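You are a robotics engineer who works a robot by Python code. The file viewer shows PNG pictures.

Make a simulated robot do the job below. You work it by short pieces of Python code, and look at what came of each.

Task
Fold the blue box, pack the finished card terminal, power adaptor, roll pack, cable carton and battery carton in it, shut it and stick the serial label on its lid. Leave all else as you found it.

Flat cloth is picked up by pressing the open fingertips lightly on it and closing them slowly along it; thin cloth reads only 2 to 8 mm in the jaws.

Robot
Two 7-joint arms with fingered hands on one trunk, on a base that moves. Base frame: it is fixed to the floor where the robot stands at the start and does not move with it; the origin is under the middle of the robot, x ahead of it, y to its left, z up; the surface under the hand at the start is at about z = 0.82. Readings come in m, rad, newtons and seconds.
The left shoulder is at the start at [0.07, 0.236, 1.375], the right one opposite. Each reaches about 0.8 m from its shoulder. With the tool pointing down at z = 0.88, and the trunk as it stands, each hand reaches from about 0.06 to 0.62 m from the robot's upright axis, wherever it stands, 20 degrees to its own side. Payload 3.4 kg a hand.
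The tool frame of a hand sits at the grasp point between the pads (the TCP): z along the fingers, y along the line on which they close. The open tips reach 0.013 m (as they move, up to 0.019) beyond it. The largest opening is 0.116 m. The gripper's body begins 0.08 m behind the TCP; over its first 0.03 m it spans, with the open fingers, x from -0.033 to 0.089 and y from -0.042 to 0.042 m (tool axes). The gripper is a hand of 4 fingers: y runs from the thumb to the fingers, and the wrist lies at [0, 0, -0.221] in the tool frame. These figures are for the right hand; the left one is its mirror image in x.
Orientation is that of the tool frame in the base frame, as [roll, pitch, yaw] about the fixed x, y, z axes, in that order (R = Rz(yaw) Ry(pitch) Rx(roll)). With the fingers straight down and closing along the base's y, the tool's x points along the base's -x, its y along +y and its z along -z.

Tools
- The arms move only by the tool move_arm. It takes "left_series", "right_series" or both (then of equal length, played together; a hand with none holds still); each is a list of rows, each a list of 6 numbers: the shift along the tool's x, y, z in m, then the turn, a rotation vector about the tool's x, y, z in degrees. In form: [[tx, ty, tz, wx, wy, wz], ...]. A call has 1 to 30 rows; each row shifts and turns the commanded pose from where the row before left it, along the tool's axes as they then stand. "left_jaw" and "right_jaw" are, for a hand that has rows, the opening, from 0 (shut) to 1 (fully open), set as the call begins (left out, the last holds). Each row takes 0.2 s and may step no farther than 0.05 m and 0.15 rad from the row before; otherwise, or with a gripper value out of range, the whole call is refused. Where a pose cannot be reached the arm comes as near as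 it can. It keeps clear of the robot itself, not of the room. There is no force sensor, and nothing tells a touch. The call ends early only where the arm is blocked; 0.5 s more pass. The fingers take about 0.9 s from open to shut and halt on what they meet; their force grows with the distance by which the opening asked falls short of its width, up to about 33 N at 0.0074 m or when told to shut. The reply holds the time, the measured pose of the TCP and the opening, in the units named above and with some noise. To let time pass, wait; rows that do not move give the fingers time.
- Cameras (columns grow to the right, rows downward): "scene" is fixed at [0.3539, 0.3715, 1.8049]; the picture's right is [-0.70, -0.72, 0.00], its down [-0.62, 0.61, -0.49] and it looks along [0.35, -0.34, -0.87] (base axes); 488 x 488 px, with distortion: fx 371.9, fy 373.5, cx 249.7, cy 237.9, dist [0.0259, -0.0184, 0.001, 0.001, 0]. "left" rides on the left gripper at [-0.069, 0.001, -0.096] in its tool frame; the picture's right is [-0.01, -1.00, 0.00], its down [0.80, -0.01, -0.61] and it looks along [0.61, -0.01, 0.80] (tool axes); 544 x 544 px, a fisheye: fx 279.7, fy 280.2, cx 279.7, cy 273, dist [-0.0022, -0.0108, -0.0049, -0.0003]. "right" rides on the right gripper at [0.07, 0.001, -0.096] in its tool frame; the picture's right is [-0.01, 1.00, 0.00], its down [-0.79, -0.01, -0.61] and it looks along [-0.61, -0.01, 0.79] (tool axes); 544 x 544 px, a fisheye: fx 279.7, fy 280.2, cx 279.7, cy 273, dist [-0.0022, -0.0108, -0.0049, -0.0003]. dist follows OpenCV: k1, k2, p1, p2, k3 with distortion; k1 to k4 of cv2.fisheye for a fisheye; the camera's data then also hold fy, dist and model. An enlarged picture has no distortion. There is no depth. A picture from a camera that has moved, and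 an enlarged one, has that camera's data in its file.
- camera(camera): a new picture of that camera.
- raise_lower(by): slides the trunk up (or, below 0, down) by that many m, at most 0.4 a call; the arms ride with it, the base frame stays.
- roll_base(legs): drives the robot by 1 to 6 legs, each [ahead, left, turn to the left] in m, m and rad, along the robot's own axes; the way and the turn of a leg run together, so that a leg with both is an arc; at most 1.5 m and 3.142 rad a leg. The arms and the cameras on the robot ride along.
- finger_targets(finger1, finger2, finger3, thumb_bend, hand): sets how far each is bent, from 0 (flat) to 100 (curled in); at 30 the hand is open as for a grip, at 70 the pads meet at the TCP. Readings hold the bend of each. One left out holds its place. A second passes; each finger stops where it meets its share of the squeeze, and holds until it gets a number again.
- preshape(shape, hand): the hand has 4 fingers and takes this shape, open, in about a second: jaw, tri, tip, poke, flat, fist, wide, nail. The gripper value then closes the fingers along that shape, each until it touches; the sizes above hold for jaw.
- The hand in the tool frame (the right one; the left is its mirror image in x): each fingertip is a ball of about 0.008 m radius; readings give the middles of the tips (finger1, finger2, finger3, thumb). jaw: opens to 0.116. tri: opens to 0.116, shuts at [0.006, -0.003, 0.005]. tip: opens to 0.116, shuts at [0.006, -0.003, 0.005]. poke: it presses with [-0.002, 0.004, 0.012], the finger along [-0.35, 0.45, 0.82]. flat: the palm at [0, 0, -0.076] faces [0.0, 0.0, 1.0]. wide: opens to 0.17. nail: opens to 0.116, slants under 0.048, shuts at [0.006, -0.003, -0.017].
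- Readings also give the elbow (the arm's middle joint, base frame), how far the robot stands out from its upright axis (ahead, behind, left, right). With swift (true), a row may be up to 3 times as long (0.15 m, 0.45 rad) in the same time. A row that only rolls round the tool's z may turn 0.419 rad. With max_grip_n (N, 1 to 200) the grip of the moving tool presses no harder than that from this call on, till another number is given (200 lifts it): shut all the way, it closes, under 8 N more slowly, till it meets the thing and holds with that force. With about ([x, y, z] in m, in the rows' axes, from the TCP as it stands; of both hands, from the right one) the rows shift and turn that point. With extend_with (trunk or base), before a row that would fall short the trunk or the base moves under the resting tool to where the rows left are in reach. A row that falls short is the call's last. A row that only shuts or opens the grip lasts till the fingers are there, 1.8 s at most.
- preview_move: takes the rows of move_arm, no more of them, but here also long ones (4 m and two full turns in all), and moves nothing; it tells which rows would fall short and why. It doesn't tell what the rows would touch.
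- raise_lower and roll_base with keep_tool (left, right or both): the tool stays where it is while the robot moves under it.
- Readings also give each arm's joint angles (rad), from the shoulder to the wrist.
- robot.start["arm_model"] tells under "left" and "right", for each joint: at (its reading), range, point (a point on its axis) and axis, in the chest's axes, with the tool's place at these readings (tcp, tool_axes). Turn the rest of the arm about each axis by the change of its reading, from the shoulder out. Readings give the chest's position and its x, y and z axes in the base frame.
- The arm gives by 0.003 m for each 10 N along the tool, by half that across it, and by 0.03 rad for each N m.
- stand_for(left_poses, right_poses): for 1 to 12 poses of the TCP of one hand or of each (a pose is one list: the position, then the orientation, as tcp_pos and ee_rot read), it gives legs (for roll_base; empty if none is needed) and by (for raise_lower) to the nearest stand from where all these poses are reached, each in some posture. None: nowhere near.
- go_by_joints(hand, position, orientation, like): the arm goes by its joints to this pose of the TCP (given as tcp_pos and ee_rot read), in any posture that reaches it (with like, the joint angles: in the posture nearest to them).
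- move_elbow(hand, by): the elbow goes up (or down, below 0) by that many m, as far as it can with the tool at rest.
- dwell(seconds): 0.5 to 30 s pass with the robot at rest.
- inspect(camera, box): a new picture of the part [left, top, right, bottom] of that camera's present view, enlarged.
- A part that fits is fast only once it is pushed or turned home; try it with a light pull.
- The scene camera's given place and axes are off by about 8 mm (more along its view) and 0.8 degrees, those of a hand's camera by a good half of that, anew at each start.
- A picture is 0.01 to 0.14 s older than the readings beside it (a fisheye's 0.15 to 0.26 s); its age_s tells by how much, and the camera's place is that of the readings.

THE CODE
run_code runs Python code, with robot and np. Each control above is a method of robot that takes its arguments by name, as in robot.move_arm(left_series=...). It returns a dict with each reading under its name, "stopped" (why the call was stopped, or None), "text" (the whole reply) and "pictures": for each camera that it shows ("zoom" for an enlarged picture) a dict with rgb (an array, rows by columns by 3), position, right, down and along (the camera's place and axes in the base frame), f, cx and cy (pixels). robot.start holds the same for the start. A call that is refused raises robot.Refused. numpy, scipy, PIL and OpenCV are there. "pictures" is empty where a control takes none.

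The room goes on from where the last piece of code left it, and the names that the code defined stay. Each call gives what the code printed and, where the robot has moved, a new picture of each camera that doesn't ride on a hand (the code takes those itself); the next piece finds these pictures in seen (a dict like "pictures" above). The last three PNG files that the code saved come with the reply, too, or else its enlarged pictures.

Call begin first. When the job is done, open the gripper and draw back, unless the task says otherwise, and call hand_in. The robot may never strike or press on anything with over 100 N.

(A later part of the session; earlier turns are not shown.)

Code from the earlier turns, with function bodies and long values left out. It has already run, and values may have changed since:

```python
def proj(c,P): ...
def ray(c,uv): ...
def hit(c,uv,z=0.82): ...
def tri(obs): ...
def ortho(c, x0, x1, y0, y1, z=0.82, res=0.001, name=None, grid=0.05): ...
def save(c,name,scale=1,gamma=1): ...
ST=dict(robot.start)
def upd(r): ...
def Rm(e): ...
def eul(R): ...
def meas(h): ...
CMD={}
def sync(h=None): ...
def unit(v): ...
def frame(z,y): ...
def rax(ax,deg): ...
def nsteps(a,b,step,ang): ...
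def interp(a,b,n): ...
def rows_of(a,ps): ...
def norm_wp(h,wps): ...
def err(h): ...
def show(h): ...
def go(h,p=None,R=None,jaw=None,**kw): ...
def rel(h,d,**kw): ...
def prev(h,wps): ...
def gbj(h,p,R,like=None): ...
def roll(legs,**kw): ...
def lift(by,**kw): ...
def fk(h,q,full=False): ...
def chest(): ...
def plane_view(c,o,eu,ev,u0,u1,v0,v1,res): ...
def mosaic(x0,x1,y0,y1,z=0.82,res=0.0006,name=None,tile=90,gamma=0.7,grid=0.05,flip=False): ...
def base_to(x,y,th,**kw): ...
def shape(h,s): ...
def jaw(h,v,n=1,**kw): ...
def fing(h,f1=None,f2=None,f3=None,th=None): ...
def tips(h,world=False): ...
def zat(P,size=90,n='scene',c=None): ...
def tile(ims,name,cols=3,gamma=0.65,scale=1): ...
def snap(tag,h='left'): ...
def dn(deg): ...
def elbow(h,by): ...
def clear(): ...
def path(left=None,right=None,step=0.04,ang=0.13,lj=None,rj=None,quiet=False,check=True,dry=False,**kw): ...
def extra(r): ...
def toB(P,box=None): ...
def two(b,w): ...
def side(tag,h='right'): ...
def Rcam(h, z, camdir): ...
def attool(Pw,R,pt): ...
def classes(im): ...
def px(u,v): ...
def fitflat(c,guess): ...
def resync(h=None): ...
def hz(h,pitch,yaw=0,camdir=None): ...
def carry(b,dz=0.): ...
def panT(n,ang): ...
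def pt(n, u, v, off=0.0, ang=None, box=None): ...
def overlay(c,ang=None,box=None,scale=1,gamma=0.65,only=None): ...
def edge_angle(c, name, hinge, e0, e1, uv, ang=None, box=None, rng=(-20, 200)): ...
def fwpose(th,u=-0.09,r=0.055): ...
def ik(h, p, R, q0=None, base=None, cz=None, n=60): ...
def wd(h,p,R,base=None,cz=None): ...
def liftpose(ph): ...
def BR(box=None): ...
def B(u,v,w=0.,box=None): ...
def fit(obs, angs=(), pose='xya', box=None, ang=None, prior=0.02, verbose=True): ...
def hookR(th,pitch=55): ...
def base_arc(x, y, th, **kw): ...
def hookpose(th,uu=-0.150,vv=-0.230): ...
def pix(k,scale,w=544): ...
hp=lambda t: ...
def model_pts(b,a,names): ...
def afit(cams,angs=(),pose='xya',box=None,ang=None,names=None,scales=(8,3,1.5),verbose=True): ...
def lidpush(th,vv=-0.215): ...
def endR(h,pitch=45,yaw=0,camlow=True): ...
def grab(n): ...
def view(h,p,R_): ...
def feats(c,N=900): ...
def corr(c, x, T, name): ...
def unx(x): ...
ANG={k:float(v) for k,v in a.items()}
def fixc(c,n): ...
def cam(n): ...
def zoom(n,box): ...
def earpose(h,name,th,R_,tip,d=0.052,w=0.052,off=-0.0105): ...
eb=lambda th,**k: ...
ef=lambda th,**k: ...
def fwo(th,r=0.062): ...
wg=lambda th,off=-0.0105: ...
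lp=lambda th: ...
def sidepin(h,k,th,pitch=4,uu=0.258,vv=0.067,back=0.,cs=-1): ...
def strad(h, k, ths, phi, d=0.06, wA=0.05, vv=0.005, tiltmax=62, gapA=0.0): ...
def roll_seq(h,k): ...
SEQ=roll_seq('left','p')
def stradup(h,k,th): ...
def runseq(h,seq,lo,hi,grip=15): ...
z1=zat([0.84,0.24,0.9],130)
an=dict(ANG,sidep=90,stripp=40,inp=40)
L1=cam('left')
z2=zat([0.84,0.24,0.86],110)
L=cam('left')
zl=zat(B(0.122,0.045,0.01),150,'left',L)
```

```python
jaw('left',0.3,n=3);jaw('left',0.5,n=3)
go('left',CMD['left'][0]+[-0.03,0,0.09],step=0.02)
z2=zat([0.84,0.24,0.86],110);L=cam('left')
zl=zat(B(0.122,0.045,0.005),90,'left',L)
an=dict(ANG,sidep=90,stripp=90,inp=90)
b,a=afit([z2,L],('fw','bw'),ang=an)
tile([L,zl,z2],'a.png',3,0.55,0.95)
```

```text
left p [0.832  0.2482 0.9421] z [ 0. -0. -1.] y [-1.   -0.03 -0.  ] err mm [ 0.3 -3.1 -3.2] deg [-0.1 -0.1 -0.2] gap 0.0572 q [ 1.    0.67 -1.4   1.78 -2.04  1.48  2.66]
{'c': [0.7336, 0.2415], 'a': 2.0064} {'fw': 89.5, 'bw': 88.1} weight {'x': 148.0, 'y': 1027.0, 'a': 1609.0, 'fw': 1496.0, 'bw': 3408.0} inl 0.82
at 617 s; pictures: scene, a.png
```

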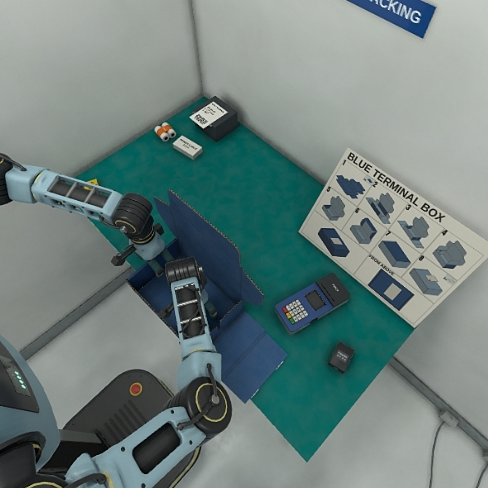

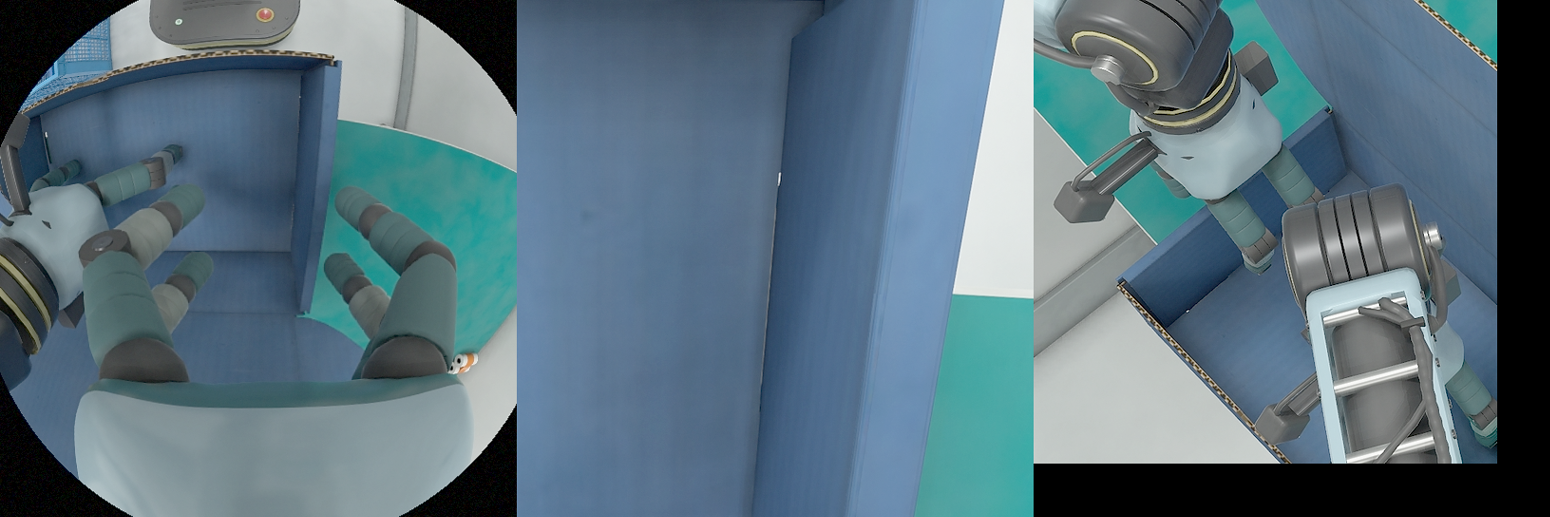

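```python
BOX=b;ANG.update(fw=89.5,bw=88,sidep=90,stripp=90,inp=90)
go('right',B(-0.04,0.0,0.13),step=0.025)
go('right',B(-0.18,0.03,0.16))
resync('left');Rl=dn(180+BOX['a'])
path(left=[(B(0.129,0,0.11),Rl),(B(0.129,0,0.05),Rl)],lj=0.3,step=0.02)
jaw('left',0,max_grip_n=20)
p0,R0_=CMD['left'];g=toB(p0);Rb=BR().T@R0_
nb=dict(c=np.array([0.735,0.245]),a=-1.2)
path(left=[carry(nb,0.001)],step=0.004,ang=0.015);BOX=nb
jaw('left',0.3)
path(left=[(B(0.129,0,0.125),None)],step=0.025)
path(left=[(B(0.035,0,0.125),dn(180+BOX['a']))],lj=0.8)
go('left',B(0.035,0,0.004),step=0.02)
z2=zat([0.68,0.22,0.88],230);R=cam('right');b,a=afit([z2],('fw','bw','efm','ebm'));afit([R],('fw','efm','ebm'))
tile([overlay(z2,a,b),overlay(R,a,b)],'a.png',2,0.9,1.1)
```

```text
right p [0.6927 0.24   0.9497] z [-0. -0. -1.] y [ 1.    0.03 -0.  ] err mm [-1.  -0.1 -1.3] deg [-0.1 -0.   0. ] gap 0.09 q [ 0.89  0.25 -1.23  1.54  0.9  -1.67 -0.43]
right p [0.553  0.2639 0.9809] z [ 0. -0. -1.] y [1.   0.03 0.  ] err mm [ 0.3 -1.2 -0.1] deg [-0.2 -0.2  0.1] gap 0.09 q [ 0.8   0.73 -1.09  1.96  1.03 -1.69 -0.51]
left p [0.8635 0.2465 0.8747] z [ 0.  0. -1.] y [-1.   -0.03 -0.  ] err mm [1.  0.5 3.7] deg [ 0.1 -0.1 -0. ] gap 0.0352 q [ 0.9   0.69 -1.43  1.64 -2.11  1.32  2.56]
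left p [0.8628 0.2419 0.8763] z [-0.  0. -1.] y [-1.    0.01  0.  ] err mm [-1.2 -0.4  4.3] deg [0.2 0.1 0.7] gap 0.0052 q [ 0.91  0.69 -1.43  1.63 -2.1   1.32  2.5 ]
left p [0.8661 0.2422 0.9502] z [-0.  0. -1.] y [-1.    0.02  0.  ] err mm [ 2.1 -0.1  4.2] deg [ 0.1  0.  -0.1] gap 0.0355 q [ 1.03  0.77 -1.39  1.8  -2.    1.46  2.54]
left p [0.7672 0.2422 0.952 ] z [ 0.  0. -1.] y [-1.    0.02 -0.  ] err mm [-2.8 -2.1  6. ] deg [ 0.1 -0.2 -0. ] gap 0.0931 q [ 1.04  0.47 -1.41  1.68 -2.04  1.53  2.7 ]
left p [0.768  0.2442 0.8343] z [-0. -0. -1.] y [-1.    0.02  0.  ] err mm [-2.  -0.1  9.3] deg [-0.1  0.2 -0. ] gap 0.093 q [ 0.89  0.36 -1.5   1.37 -2.17  1.28  2.59]
{'c': [0.7334, 0.2419], 'a': 1.1951} {'fw': 90.0, 'bw': 87.8, 'efm': 96.5, 'ebm': 94.0} weight {'x': 42.0, 'y': 384.0, 'a': 1594.0, 'fw': 318.0, 'bw': 2852.0, 'efm': 0.0, 'ebm': 0.0} inl 0.58
{'c': [0.7323, 0.241], 'a': 0.6199} {'fw': 88.0, 'efm': 90.8, 'ebm': 93.7} weight {'x': 148.0, 'y': 269.0, 'a': 1886.0, 'fw': 138.0, 'efm': 30.0, 'ebm': 36.0} inl 0.61
at 632 s; pictures: scene, a.png
```

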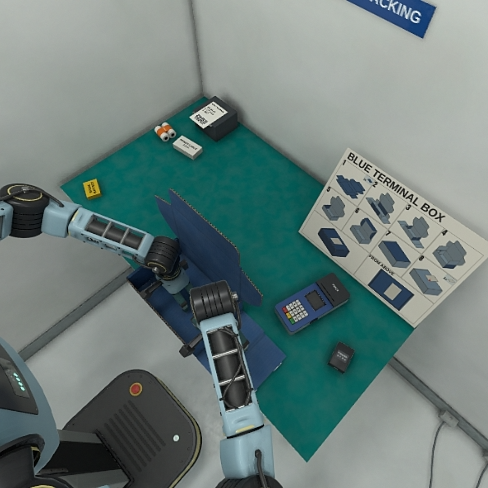

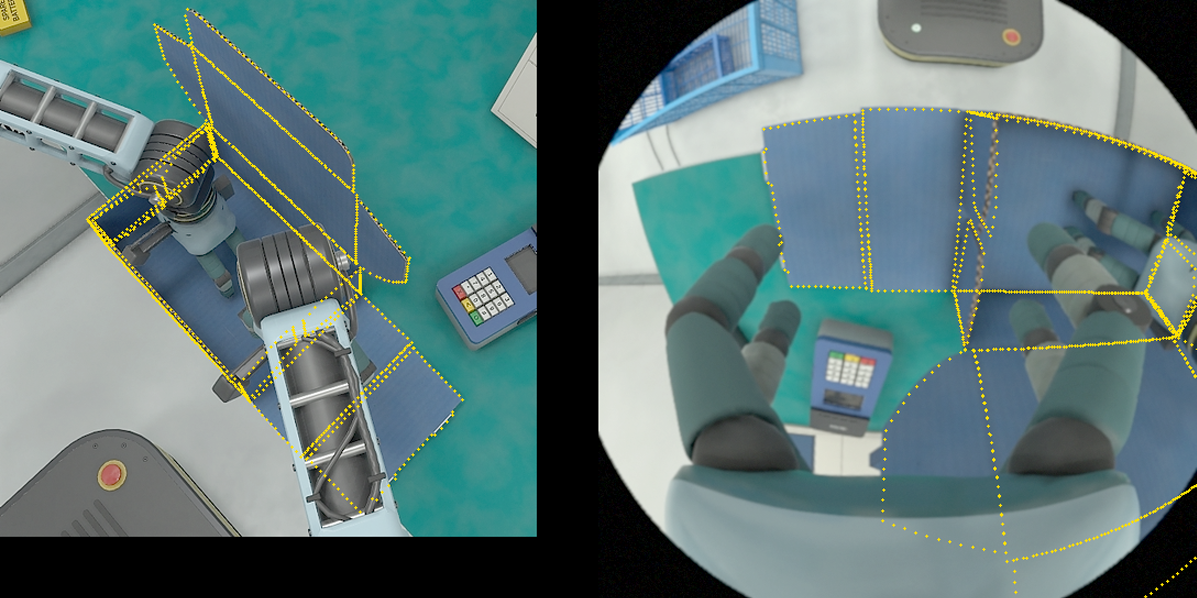

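```python
BOX=dict(c=np.array([0.7331,0.2417]),a=1.05);ANG.update(fw=89.5,bw=87.8,efm=92,ebm=94)
sp=lambda th,**k:sidepin('right','m',th,vv=0.0705,uu=0.255,**k)
p,R_=sp(0,back=0.045)
wp=[([0.47,0.35,0.96],Rcam('right',[0.0,-0.7,-0.7],[0,0.7,-0.7])),([0.46,0.375,0.90],Rcam('right',[0,-0.9,-0.3],[1,0,-0.3])),(p,R_)]
if path(right=wp+[sp(t) for t in range(0,91,10)],dry=True):
    path(right=wp,rj=0.22);resync('right')
    go('right',p,R_);resync('right');go('right',p,R_)
    R=cam('right');save(overlay(R,scale=1.2),'a.png')
```

```text
30 ['right hand would fall short: row 5, 6, 7 (row 5: joint 4 at its end (1 is at the shoulder); short by 0.033 m and 0.209 rad; another posture of the arm reaches the last pose; with extend_with the robot looks for a place from which the rows are in reach)']
at 632 s; pictures: scene
```

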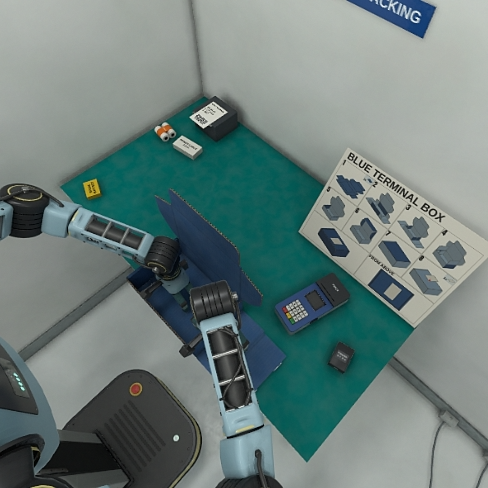

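```python
base_to(0.76,0.69,np.radians(-90),keep_tool='both');print(clear())
wp=[([0.45,0.28,0.93],dn(0)),([0.40,0.34,0.90],Rcam('right',[0.1,-0.75,-0.65],[0.2,0.7,-0.7])),([0.44,0.37,0.87],Rcam('right',[0,-0.9,-0.3],[1,0,-0.4])),(p,R_)]
if path(right=wp+[sp(t) for t in range(0,91,10)],dry=True):
    path(right=wp,rj=0.22);resync('right')
    go('right',p,R_);resync('right');go('right',p,R_)
    R=cam('right');save(overlay(R,scale=1.2),'a.png')
```

```text
base [0.7614, 0.6901, -1.568] stopped None out [0.495, 0.263, 0.314, 0.507]
0.285
in reach
right p [0.4757 0.3552 0.8213] z [ 0.02 -1.   -0.07] y [-0.   -0.07  1.  ] err mm [-0.2 -2.3  1.2] deg [ 0.1 -0.2 -0.1] gap 0.0251 q [ 0.01  0.8  -1.45  1.33 -1.57 -1.38  2.62]
right p [0.4758 0.3588 0.8202] z [ 0.01 -1.   -0.07] y [ 0.   -0.07  1.  ] err mm [-0.1  1.3  0.1] deg [ 0.   0.1 -0.2] gap 0.0251 q [ 0.    0.79 -1.45  1.31 -1.58 -1.39  2.62]
right p [0.4761 0.3578 0.8205] z [ 0.02 -1.   -0.07] y [ 0.   -0.07  1.  ] err mm [0.2 0.3 0.4] deg [0.  0.  0.3] gap 0.0251 q [ 0.    0.8  -1.45  1.31 -1.58 -1.38  2.62]
at 644 s; pictures: scene, a.png
```

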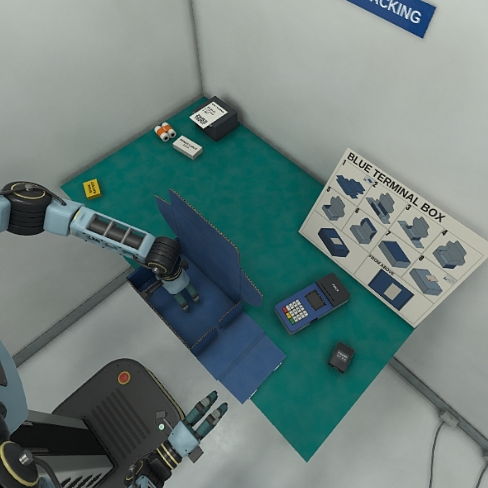

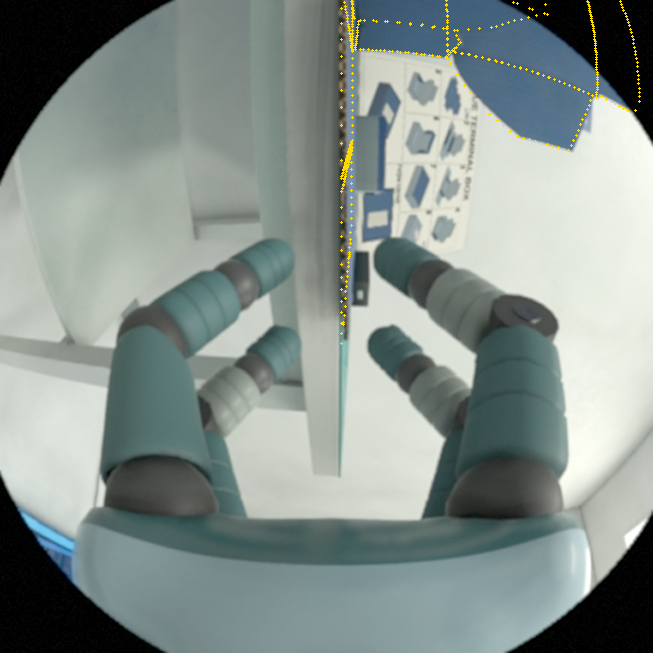

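```python
z2=zat([0.62,0.22,0.88],190);b,a=afit([z2],('fw','bw','efm','ebm'));BOX=b;ANG.update(fw=a['fw'],bw=a['bw'])
go('right',*sp(0),step=0.01)
jaw('right',0,max_grip_n=10);print(tips('right',True)[:,1])
path(right=[sp(t) for t in range(10,31,10)],step=0.012)
z1=zat([0.60,0.24,0.88],150);b,a=afit([z1],('sidem',),ang=dict(ANG,sidem=30))
if abs(a['sidem']-30)<6:
    path(right=[sp(t) for t in(40,50,60,70,80,89)],step=0.012)
    z2=zat([0.60,0.24,0.88],150);R=cam('right')
    path(right=[sp(t) for t in(75,65,55)],step=0.012)
    jaw('right',0.25)
    go('right',*sp(55,back=0.06),step=0.02)
z3=zat([0.60,0.24,0.88],150);b,a=afit([z3],('fw','bw','sidem'),ang=dict(ANG,sidem=56))
tile([z1,z2,overlay(z3,a,b)],'a.png',3,0.8,1)
```

```text
{'c': [0.7343, 0.2405], 'a': 0.8847} {'fw': 89.4, 'bw': 88.0, 'efm': 90.5, 'ebm': 92.6} weight {'x': 92.0, 'y': 470.0, 'a': 2901.0, 'fw': 413.0, 'bw': 2766.0, 'efm': 21.0, 'ebm': 20.0} inl 0.70
right p [0.4807 0.3129 0.8202] z [ 0.02 -1.   -0.07] y [ 0.   -0.07  1.  ] err mm [2.5 0.9 0.1] deg [0.  0.  0.4] gap 0.0251 q [ 0.08  0.77 -1.42  1.28 -1.56 -1.29  2.62]
[0.3089 0.3079 0.3088 0.3092]
right p [0.4978 0.3141 0.8792] z [-0.02 -1.   -0.06] y [ 0.5  -0.06  0.86] err mm [ 3.1  1.8 -2.4] deg [-0.2  0.3  0.1] gap 0.0009 q [ 0.04  0.9  -1.37  1.62 -1.48 -1.31  1.87]
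{'c': [0.7344, 0.2405], 'a': 0.4357} {'sidem': 31.0} weight {'x': 227.0, 'y': 381.0, 'a': 1644.0, 'sidem': 141.0} inl 0.79
right p [0.6021 0.3174 0.9419] z [-0.05 -1.    0.  ] y [ 1.   -0.05  0.02] err mm [ 3.   3.5 -1. ] deg [-0.1  0.1  0.2] gap 0.001 q [ 0.06  0.73 -1.4   1.81 -1.45 -1.43  0.49]
right p [0.5324 0.3152 0.9192] z [-0.04 -1.   -0.04] y [ 0.82 -0.05  0.57] err mm [ 1.7  2.4 -1.6] deg [-0.2 -0.1  0.1] gap 0.0011 q [ 0.05  0.9  -1.38  1.79 -1.44 -1.37  1.27]
right p [0.5309 0.3747 0.9186] z [-0.04 -1.   -0.04] y [ 0.82 -0.06  0.57] err mm [ 1.1  1.9 -2.2] deg [-0.1  0.1  0.1] gap 0.0305 q [-0.06  0.93 -1.43  1.83 -1.52 -1.48  1.28]
{'c': [0.7346, 0.2405], 'a': 0.2703} {'fw': 89.4, 'bw': 88.4, 'sidem': 53.1} weight {'x': 312.0, 'y': 334.0, 'a': 1732.0, 'fw': 377.0, 'bw': 696.0, 'sidem': 1039.0} inl 0.82
at 656 s; pictures: scene, a.png
```

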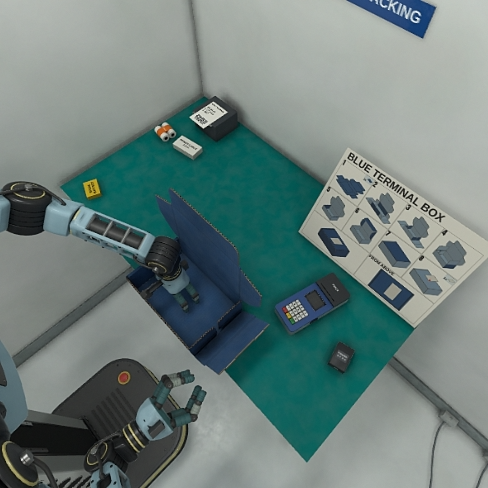

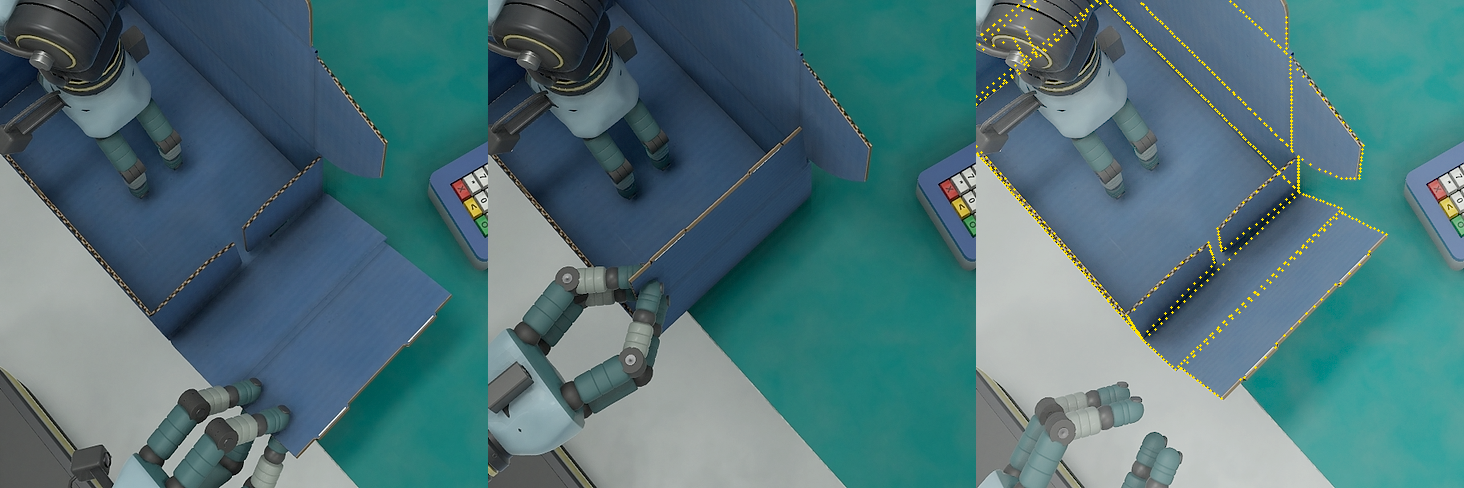

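```python
BOX=b;ANG.update(fw=89.4,bw=88.2,sidem=53)
SEQ=roll_seq('right','m')
p,R_=stradup('right','m',47)
wp=[([0.44,0.37,0.93],Rcam('right',[0.5,-0.75,-0.3],[0.4,0.5,-0.6])),(p+[-0.03,0.03,0],R_),(p,R_)]
if path(right=wp+[stradup('right','m',t) for t in(60,70,80,90)]+[s[1:3] for s in SEQ],dry=True):
    path(right=wp,rj=0.72);resync('right')
    path(right=[stradup('right','m',t) for t in(55,65,75,85,89)],step=0.012)
    z2=zat([0.62,0.24,0.88],170);R=cam('right');b,a=afit([z2],('fw','bw','sidem'),ang=dict(ANG,sidem=89))
    tile([overlay(z2,a,b),overlay(R,a,b)],'a.png',2,0.9,1.1)
```

```text
30 ['right hand would fall short: row 8, 9, 10, 11, 12, 13, 14, 15, 16, 17, 18, 19, 20, 21, 22, 23, 24, 25, 26, 27, 28, 29, 30 (row 8: joint 7 at its end (1 is at the shoulder); short by 0.013 m and 0.122 rad; another posture of the arm reaches the last pose; with extend_with the robot looks for a place from which the rows are in reach)']
at 656 s; pictures: scene
```

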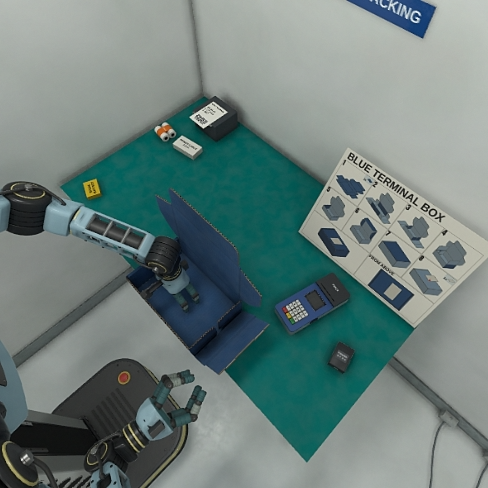

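```python
wp=[([0.42,0.37,0.90],Rcam('right',[0.0,-0.85,-0.5],[0,0.5,-0.85])),([0.39,0.27,0.93],dn(0)),(p+[-0.03,0.0,0.01],R_),(p,R_)]
if path(right=wp+[stradup('right','m',t) for t in(60,70,80,90)]+[s[1:3] for s in SEQ],dry=True):
    path(right=wp,rj=0.72);resync('right')
    path(right=[stradup('right','m',t) for t in(55,65,75,85,89)],step=0.012)
    z2=zat([0.62,0.24,0.88],170);R=cam('right');b,a=afit([z2],('fw','bw','sidem'),ang=dict(ANG,sidem=89))
    tile([overlay(z2,a,b),overlay(R,a,b)],'a.png',2,0.9,1.1)
```

```text
in reach
right p [0.4693 0.2445 0.8801] z [ 0.88  0.01 -0.47] y [0.47 0.   0.88] err mm [ 2.6  0.2 -0.9] deg [0.2 0.2 0.3] gap 0.0835 q [ 0.54  0.74 -0.75  0.7   2.13 -1.51 -2.13]
right p [0.5606 0.2452 0.9279] z [ 0.89 -0.   -0.47] y [0.47 0.   0.89] err mm [-2.1  0.5  0.8] deg [-0.2 -0.3 -0.3] gap 0.0832 q [ 0.41  0.87 -0.77  1.27  2.16 -1.21 -1.82]
{'c': [0.7331, 0.2435], 'a': 0.1375} {'fw': 91.5, 'bw': 87.5, 'sidem': 90.0} weight {'x': 246.0, 'y': 360.0, 'a': 1187.0, 'fw': 427.0, 'bw': 2345.0, 'sidem': 1852.0} inl 0.85
at 665 s; pictures: scene, a.png
```

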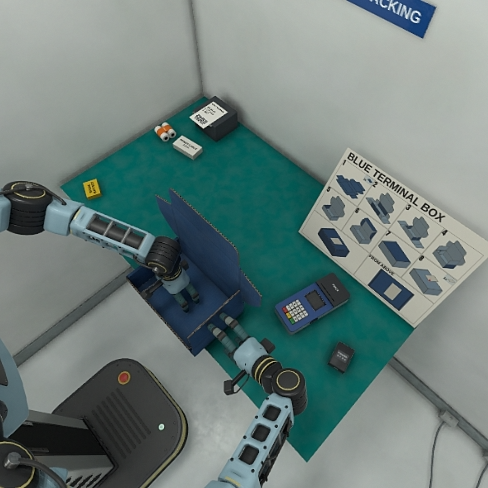

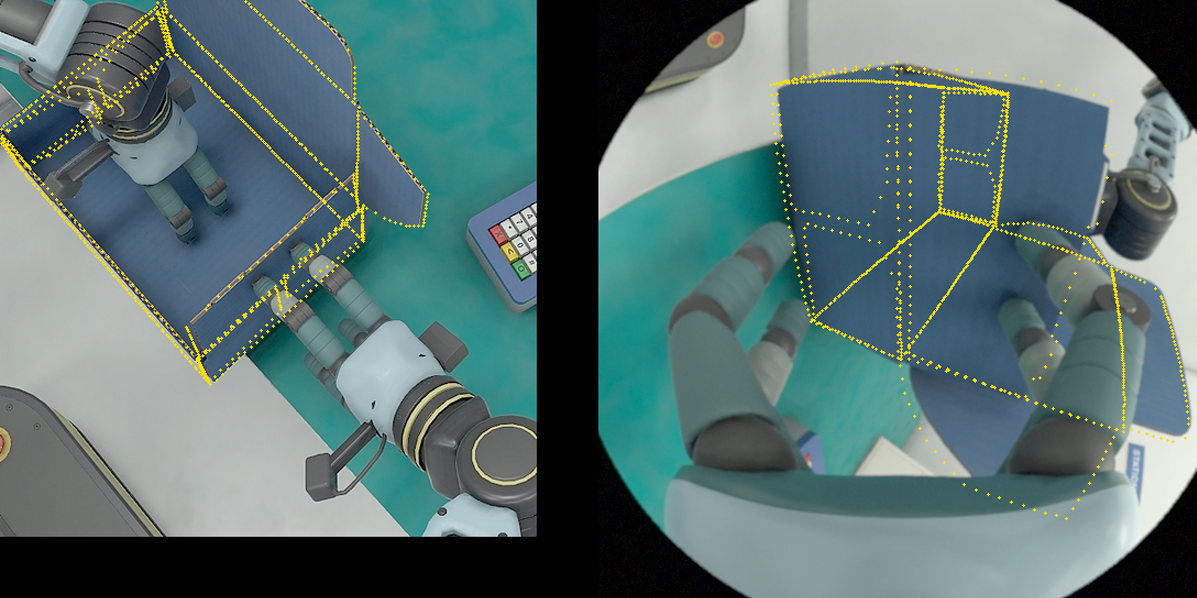

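```python
BOX=dict(c=np.array([0.7345,0.241]),a=0.25);SEQ=roll_seq('right','m')
runseq('right',SEQ,0,80)
R1=cam('right')
runseq('right',SEQ,90,110)
z2=zat([0.63,0.24,0.88],130);R=cam('right')
tile([R1,R,z2],'a.png',3,0.6,0.95)
```

```text
right p [0.6233 0.2456 0.9044] z [ 0.62 -0.   -0.79] y [0.79 0.   0.62] err mm [-0.8  0.1  2. ] deg [-0.2 -0.3 -0.2] gap 0.0793 q [ 0.6   0.86 -1.04  1.59  1.61 -0.99 -1.2 ]
right p [0.6277 0.247  0.8883] z [ 0.31 -0.   -0.95] y [0.95 0.   0.31] err mm [0.3 1.5 1.3] deg [-0.3 -0.4 -0.2] gap 0.0602 q [ 0.74  0.76 -1.2   1.65  1.19 -1.16 -0.8 ]
at 678 s; pictures: scene, a.png
```

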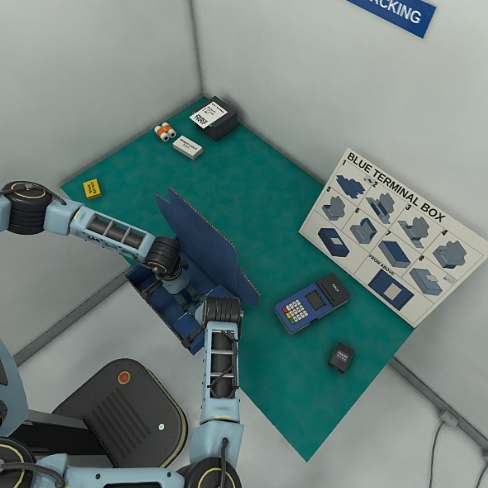

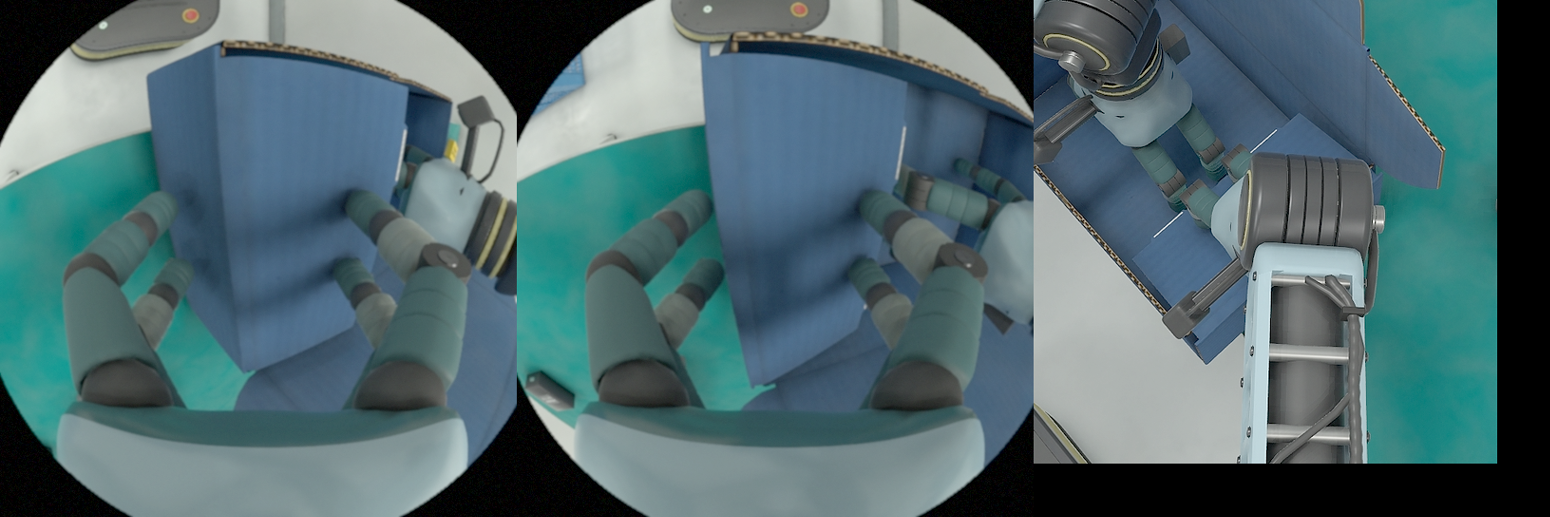

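```python
BOX=dict(c=np.array([0.7372,0.242]),a=0.25);SEQ=roll_seq('right','m')
runseq('right',SEQ,120,150);R1=cam('right')
runseq('right',SEQ,160,180)
jaw('right',0,max_grip_n=20);jaw('right',0,n=3);show('right');R2=cam('right')
jaw('right',0.3,n=3);jaw('right',0.5,n=3)
go('right',CMD['right'][0]+[0.0,0,0.09],step=0.02);go('right',CMD['right'][0]+[0.03,0,0.0],step=0.02)
R=cam('right');zl=zat(B(-0.122,0.045,0.005),110,'right',R)
tile([R1,R2,R,zl],'a.png',2,0.6,1)
```

```text
right p [0.6198 0.2467 0.8653] z [ 0.02 -0.   -1.  ] y [ 1.   -0.    0.02] err mm [-0.6  0.2  0.6] deg [-0.2  0.1 -0.3] gap 0.0321 q [ 0.81  0.61 -1.32  1.57  0.96 -1.35 -0.62]
right p [0.6142 0.2463 0.8606] z [ 0.01 -0.01 -1.  ] y [1.   0.01 0.01] err mm [ 7.  -0.1  5.3] deg [-0.3 -0.5  0. ] gap 0.0258 q [ 0.81  0.62 -1.32  1.56  0.96 -1.34 -0.64]
right p [0.6118 0.2452 0.86  ] z [ 0.01 -0.01 -1.  ] y [1.   0.01 0.01] err mm [ 4.6 -1.2  4.7] deg [-0.3 -0.5  0. ] gap 0.0255 q [ 0.81  0.62 -1.32  1.56  0.96 -1.34 -0.64]
right p [0.6066 0.2469 0.9458] z [ 0. -0. -1.] y [1.   0.01 0.  ] err mm [-0.6  0.5  0.5] deg [-0.2 -0.1  0. ] gap 0.0575 q [ 0.92  0.71 -1.26  1.77  1.07 -1.52 -0.58]
right p [0.6369 0.248  0.9454] z [ 0. -0. -1.] y [1. 0. 0.] err mm [-0.3  1.6  0.1] deg [-0.1  0.  -0.1] gap 0.0575 q [ 0.93  0.62 -1.28  1.74  1.05 -1.55 -0.53]
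at 693 s; pictures: scene, a.png
```

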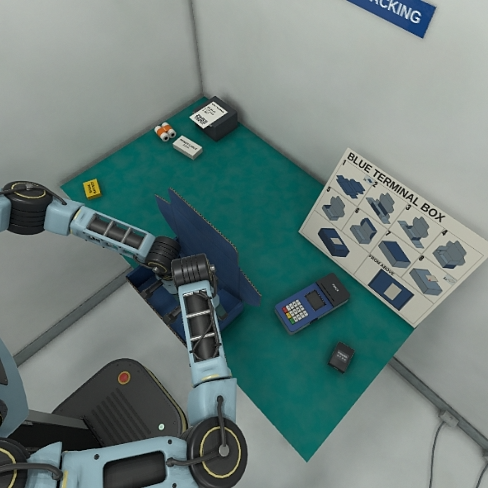

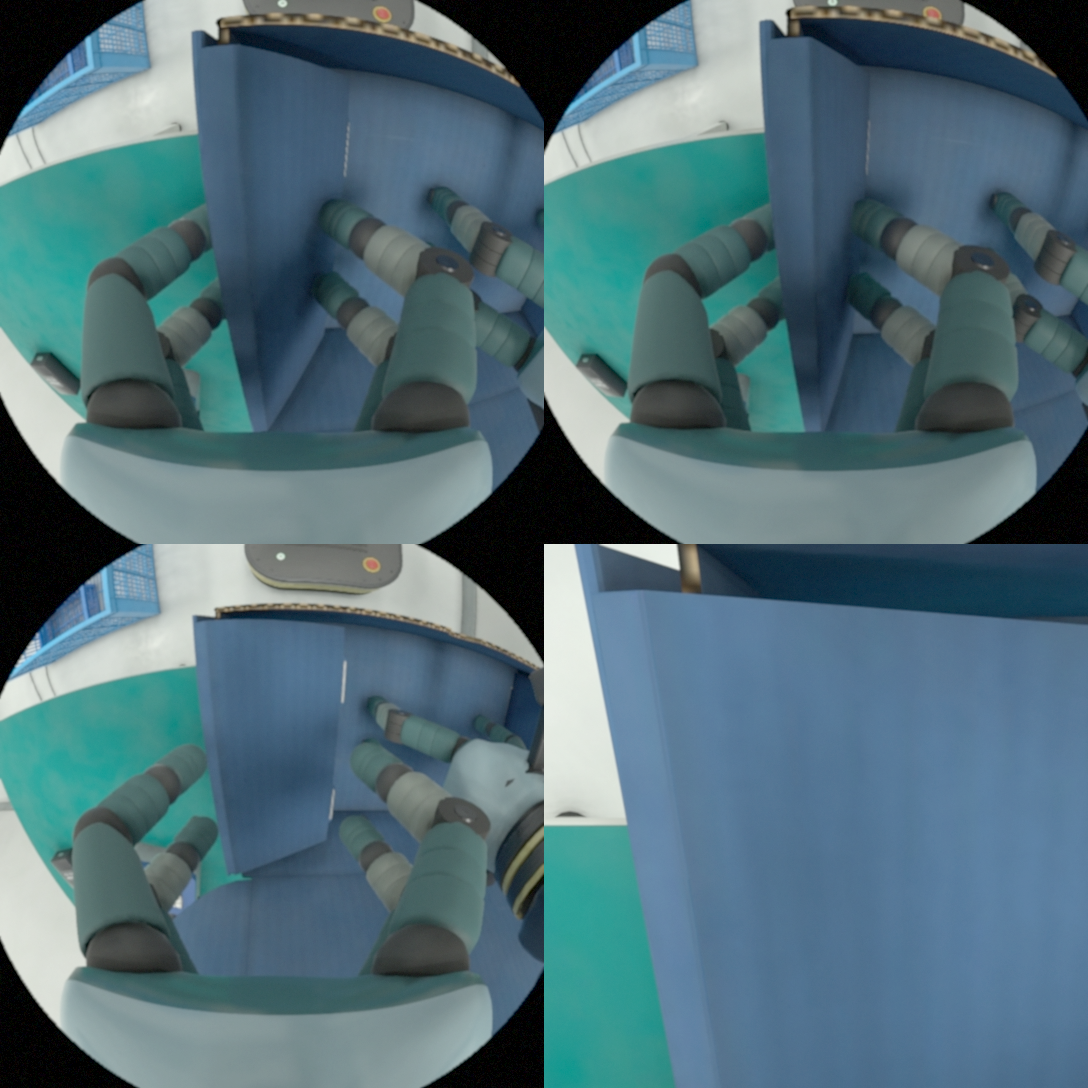

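```python
z2=zat([0.63,0.26,0.88],120)
b,a=afit([z2,R],('sidem','stripm','inm'),ang=dict(ANG,sidem=86,stripm=90,inm=35))
zl=zat(B(-0.128,0.083,0.08),70,'right',R)
tile([overlay(R,a,b),zl,overlay(z2,a,b)],'a.png',3,0.7,0.95)
```

```text
{'c': [0.7391, 0.2404], 'a': 0.1159} {'sidem': 82.3, 'stripm': 88.5, 'inm': 34.6} weight {'x': 153.0, 'y': 874.0, 'a': 1980.0, 'sidem': 180.0, 'stripm': 22.0, 'inm': 21.0} inl 0.76
at 693 s; pictures: a.png
```

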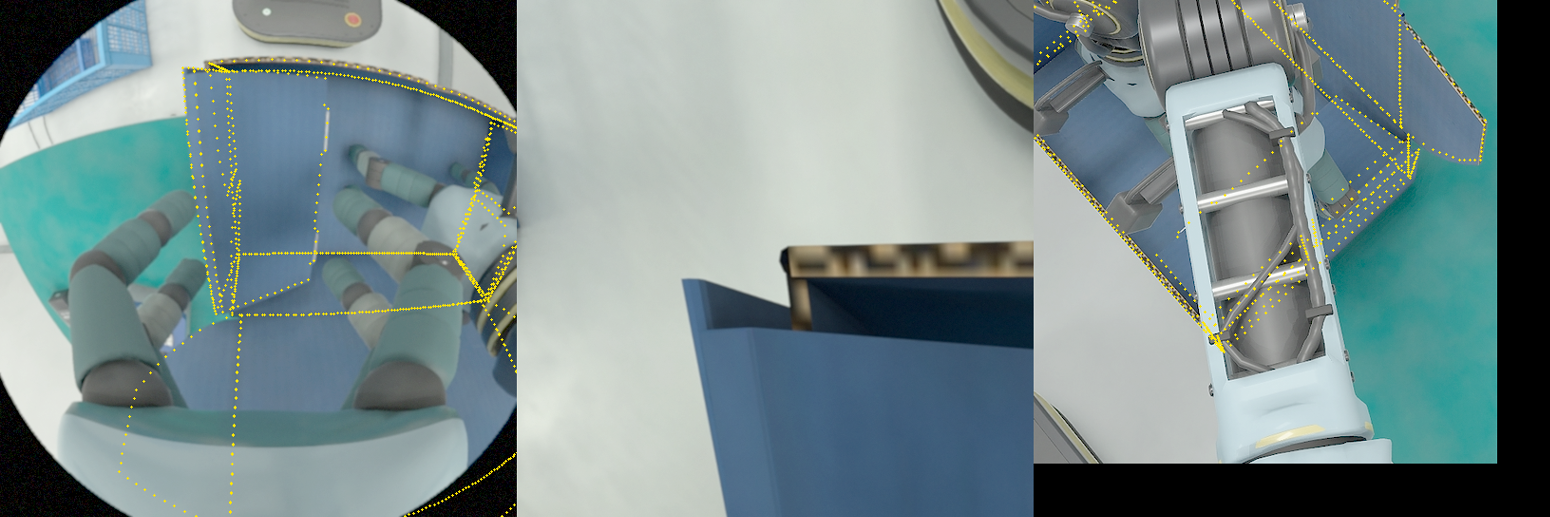

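```python
BOX=dict(c=np.array([0.739,0.2405]),a=0.15)
Rr=dn(BOX['a'])
go('right',B(-0.112,0.003,0.125),Rr,jaw=0.72);resync('right')
go('right',B(-0.112,0.003,0.066),step=0.012)
def seq2(h,k):
    o=[]
    for ph in(120,130,140,150,157):
        d=np.interp(ph,[120,157],[0.060,0.062]);wA=np.interp(ph,[120,140,157],[0.048,0.038,0.027])
        o.append((ph,)+strad(h,k,90,ph,d=d,wA=wA,gapA=0.0))
    return o
S2=seq2('right','m');print([(s[0],toB(s[1]).round(4),round(s[3],2),round(s[4])) for s in S2])
runseq('right',S2,120,157);R1=cam('right');print(toB(tips('right',True)))
go('right',B(-0.124,0.003,0.036),Rr,jaw=0,max_grip_n=28,step=0.002);R2=cam('right');print(toB(tips('right',True)))
tile([R1,R2],'a.png',2,0.6,1)
```

```text
right p [0.6262 0.2438 0.9471] z [ 0. -0. -1.] y [1.   0.01 0.  ] err mm [-0.8  0.6  1.1] deg [-0.1 -0.2  0.1] gap 0.0826 q [ 0.93  0.65 -1.26  1.74  1.06 -1.54 -0.55]
right p [0.6248 0.2425 0.8851] z [ 0. -0. -1.] y [1.   0.01 0.  ] err mm [-2.2 -0.7 -1.9] deg [-0.   0.1  0.1] gap 0.0827 q [ 0.85  0.6  -1.32  1.6   0.98 -1.41 -0.6 ]
[(120, array([-0.1069,  0.005 ,  0.0598]), 0.49, 12), (130, array([-0.1085,  0.005 ,  0.0522]), 0.45, 8), (140, array([-0.1111,  0.005 ,  0.045 ]), 0.4, 5), (150, array([-0.1146,  0.005 ,  0.0375]), 0.33, 4), (157, array([-0.1176,  0.005 ,  0.0327]), 0.28, 3)]
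right p [0.62   0.2459 0.8532] z [ 0.06 -0.   -1.  ] y [1.   0.   0.06] err mm [-1.4  0.7 -0.5] deg [-0.2 -0.1  0.1] gap 0.03 q [ 0.8   0.62 -1.33  1.54  0.99 -1.28 -0.66]
[[-0.0966  0.0246  0.0295]
 [-0.0981 -0.0132  0.0293]
 [-0.1391 -0.0132  0.0263]
 [-0.1409  0.0252  0.0267]]
right p [0.6132 0.2436 0.8558] z [-0. -0. -1.] y [ 1.    0.01 -0.  ] err mm [-1.8  0.4 -1.2] deg [-0.2  0.1  0.1] gap 0.0133 q [ 0.83  0.6  -1.35  1.53  0.96 -1.33 -0.64]
[[-0.0989  0.0225  0.0295]
 [-0.099  -0.0165  0.0297]
 [-0.1362 -0.0158  0.0302]
 [-0.1355  0.0224  0.0297]]
at 703 s; pictures: scene, a.png
```

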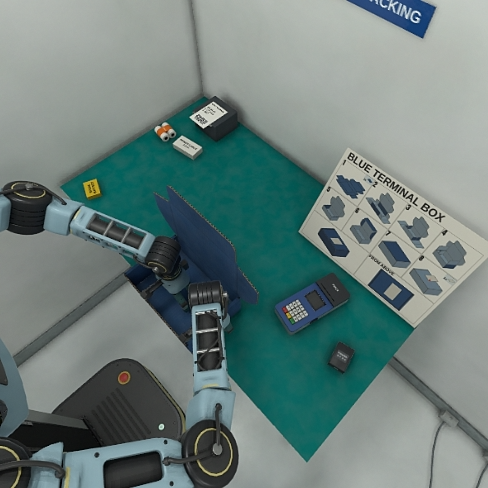

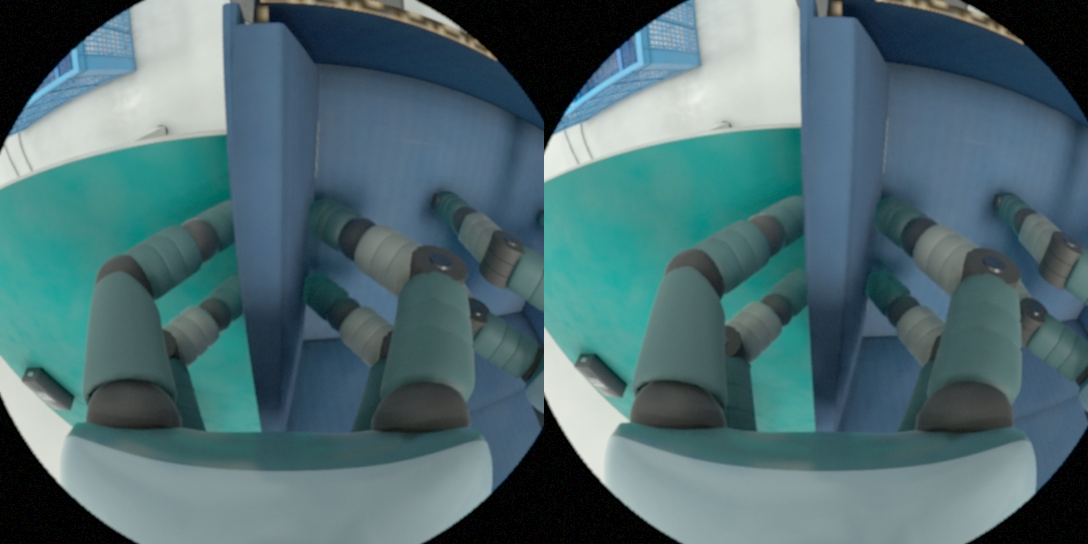

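```python
jaw('right',0,n=6,max_grip_n=33);show('right');print(toB(tips('right',True)),ST['right_bend'])
R=cam('right');L=cam('left')
z1=zat(B(-0.112,0.05,0.005),90,'right',R);z2=zat(B(-0.128,0.083,0.08),110,'right',R)
b,a=afit([R,L],('sidem','inm','fw'),ang=dict(ANG,sidem=88,stripm=90,inm=78))
tile([overlay(R,a,b),z1,z2,overlay(L,a,b)],'a.png',2,0.7,1)
```

```text
right p [0.6122 0.2431 0.8551] z [-0. -0. -1.] y [ 1.    0.01 -0.  ] err mm [-2.8 -0.1 -1.9] deg [-0.2  0.2  0.1] gap 0.0104 q [ 0.83  0.6  -1.35  1.53  0.96 -1.33 -0.64]
[[-0.1111  0.0221  0.0325]
 [-0.1112 -0.0165  0.0323]
 [-0.1297 -0.0161  0.0323]
 [-0.1302  0.0219  0.0323]] [65.0, 65.0, 73.0, 75.0]
{'c': [0.74, 0.239], 'a': -2.3559} {'sidem': 71.2, 'inm': 71.2, 'fw': 91.3} weight {'x': 267.0, 'y': 352.0, 'a': 1262.0, 'sidem': 145.0, 'inm': 0.0, 'fw': 646.0} inl 0.70
at 705 s; pictures: scene, a.png
```

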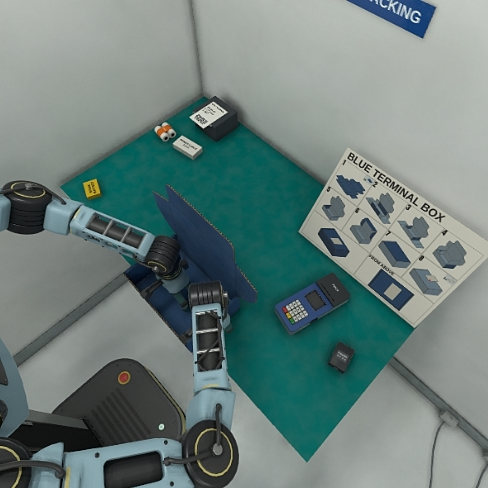

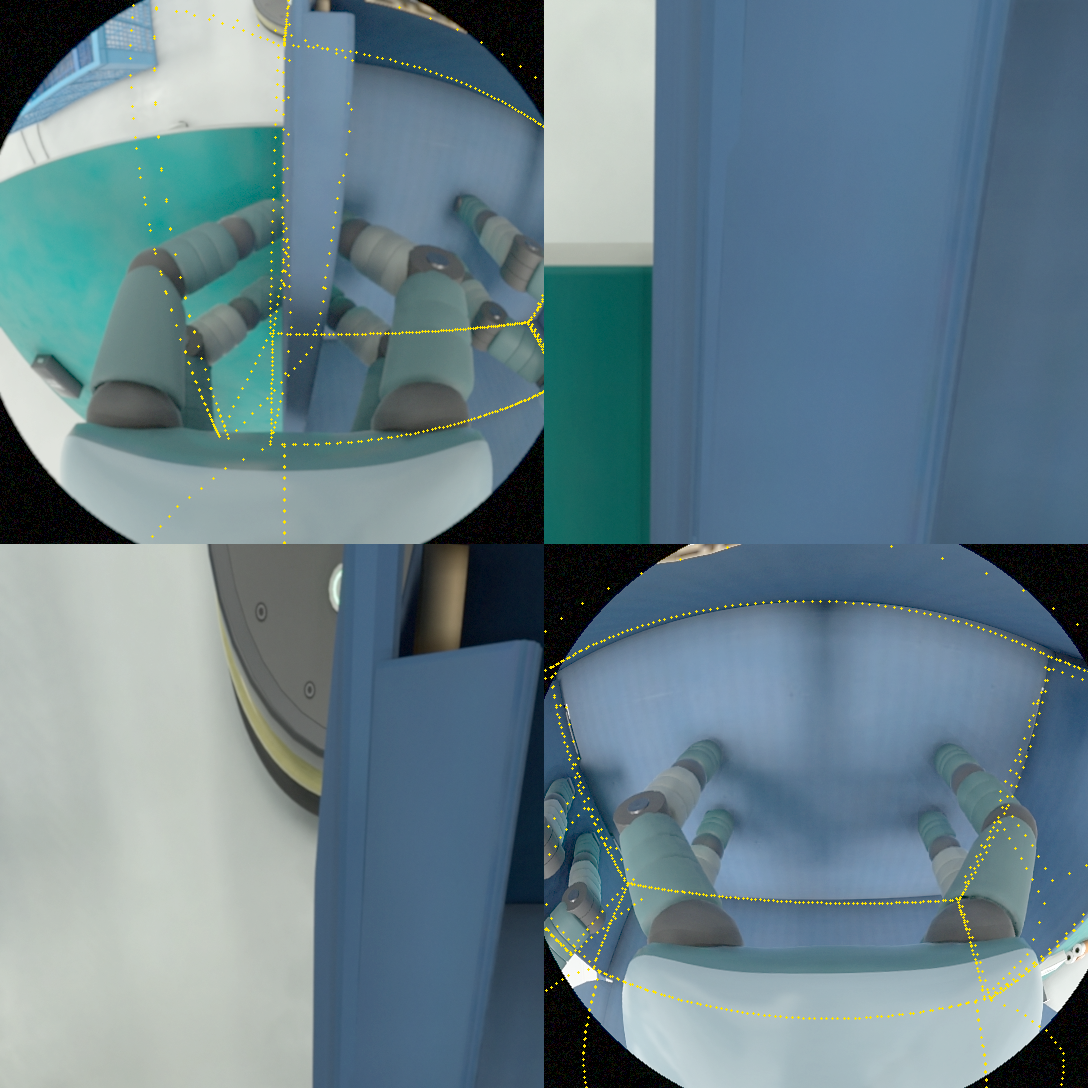

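```python
zl=zoom('left',[0,110,130,240]);zl2=zoom('left',[414,90,544,220])
z=zat([0.73,0.24,0.9],200);b,a=afit([z],('fw','bw'),box=dict(c=np.array([0.742,0.24]),a=0),ang=dict(ANG,sidem=90,stripm=90,inm=90,bw=90))
tile([zl,zl2,z,overlay(z,a,b)],'a.png',2,0.6,1.1)
```

```text
{'c': [0.7495, 0.243], 'a': -0.1899} {'fw': 91.7, 'bw': 87.4} weight {'x': 25.0, 'y': 596.0, 'a': 1834.0, 'fw': 495.0, 'bw': 7213.0} inl 0.89
at 705 s; pictures: a.png
```

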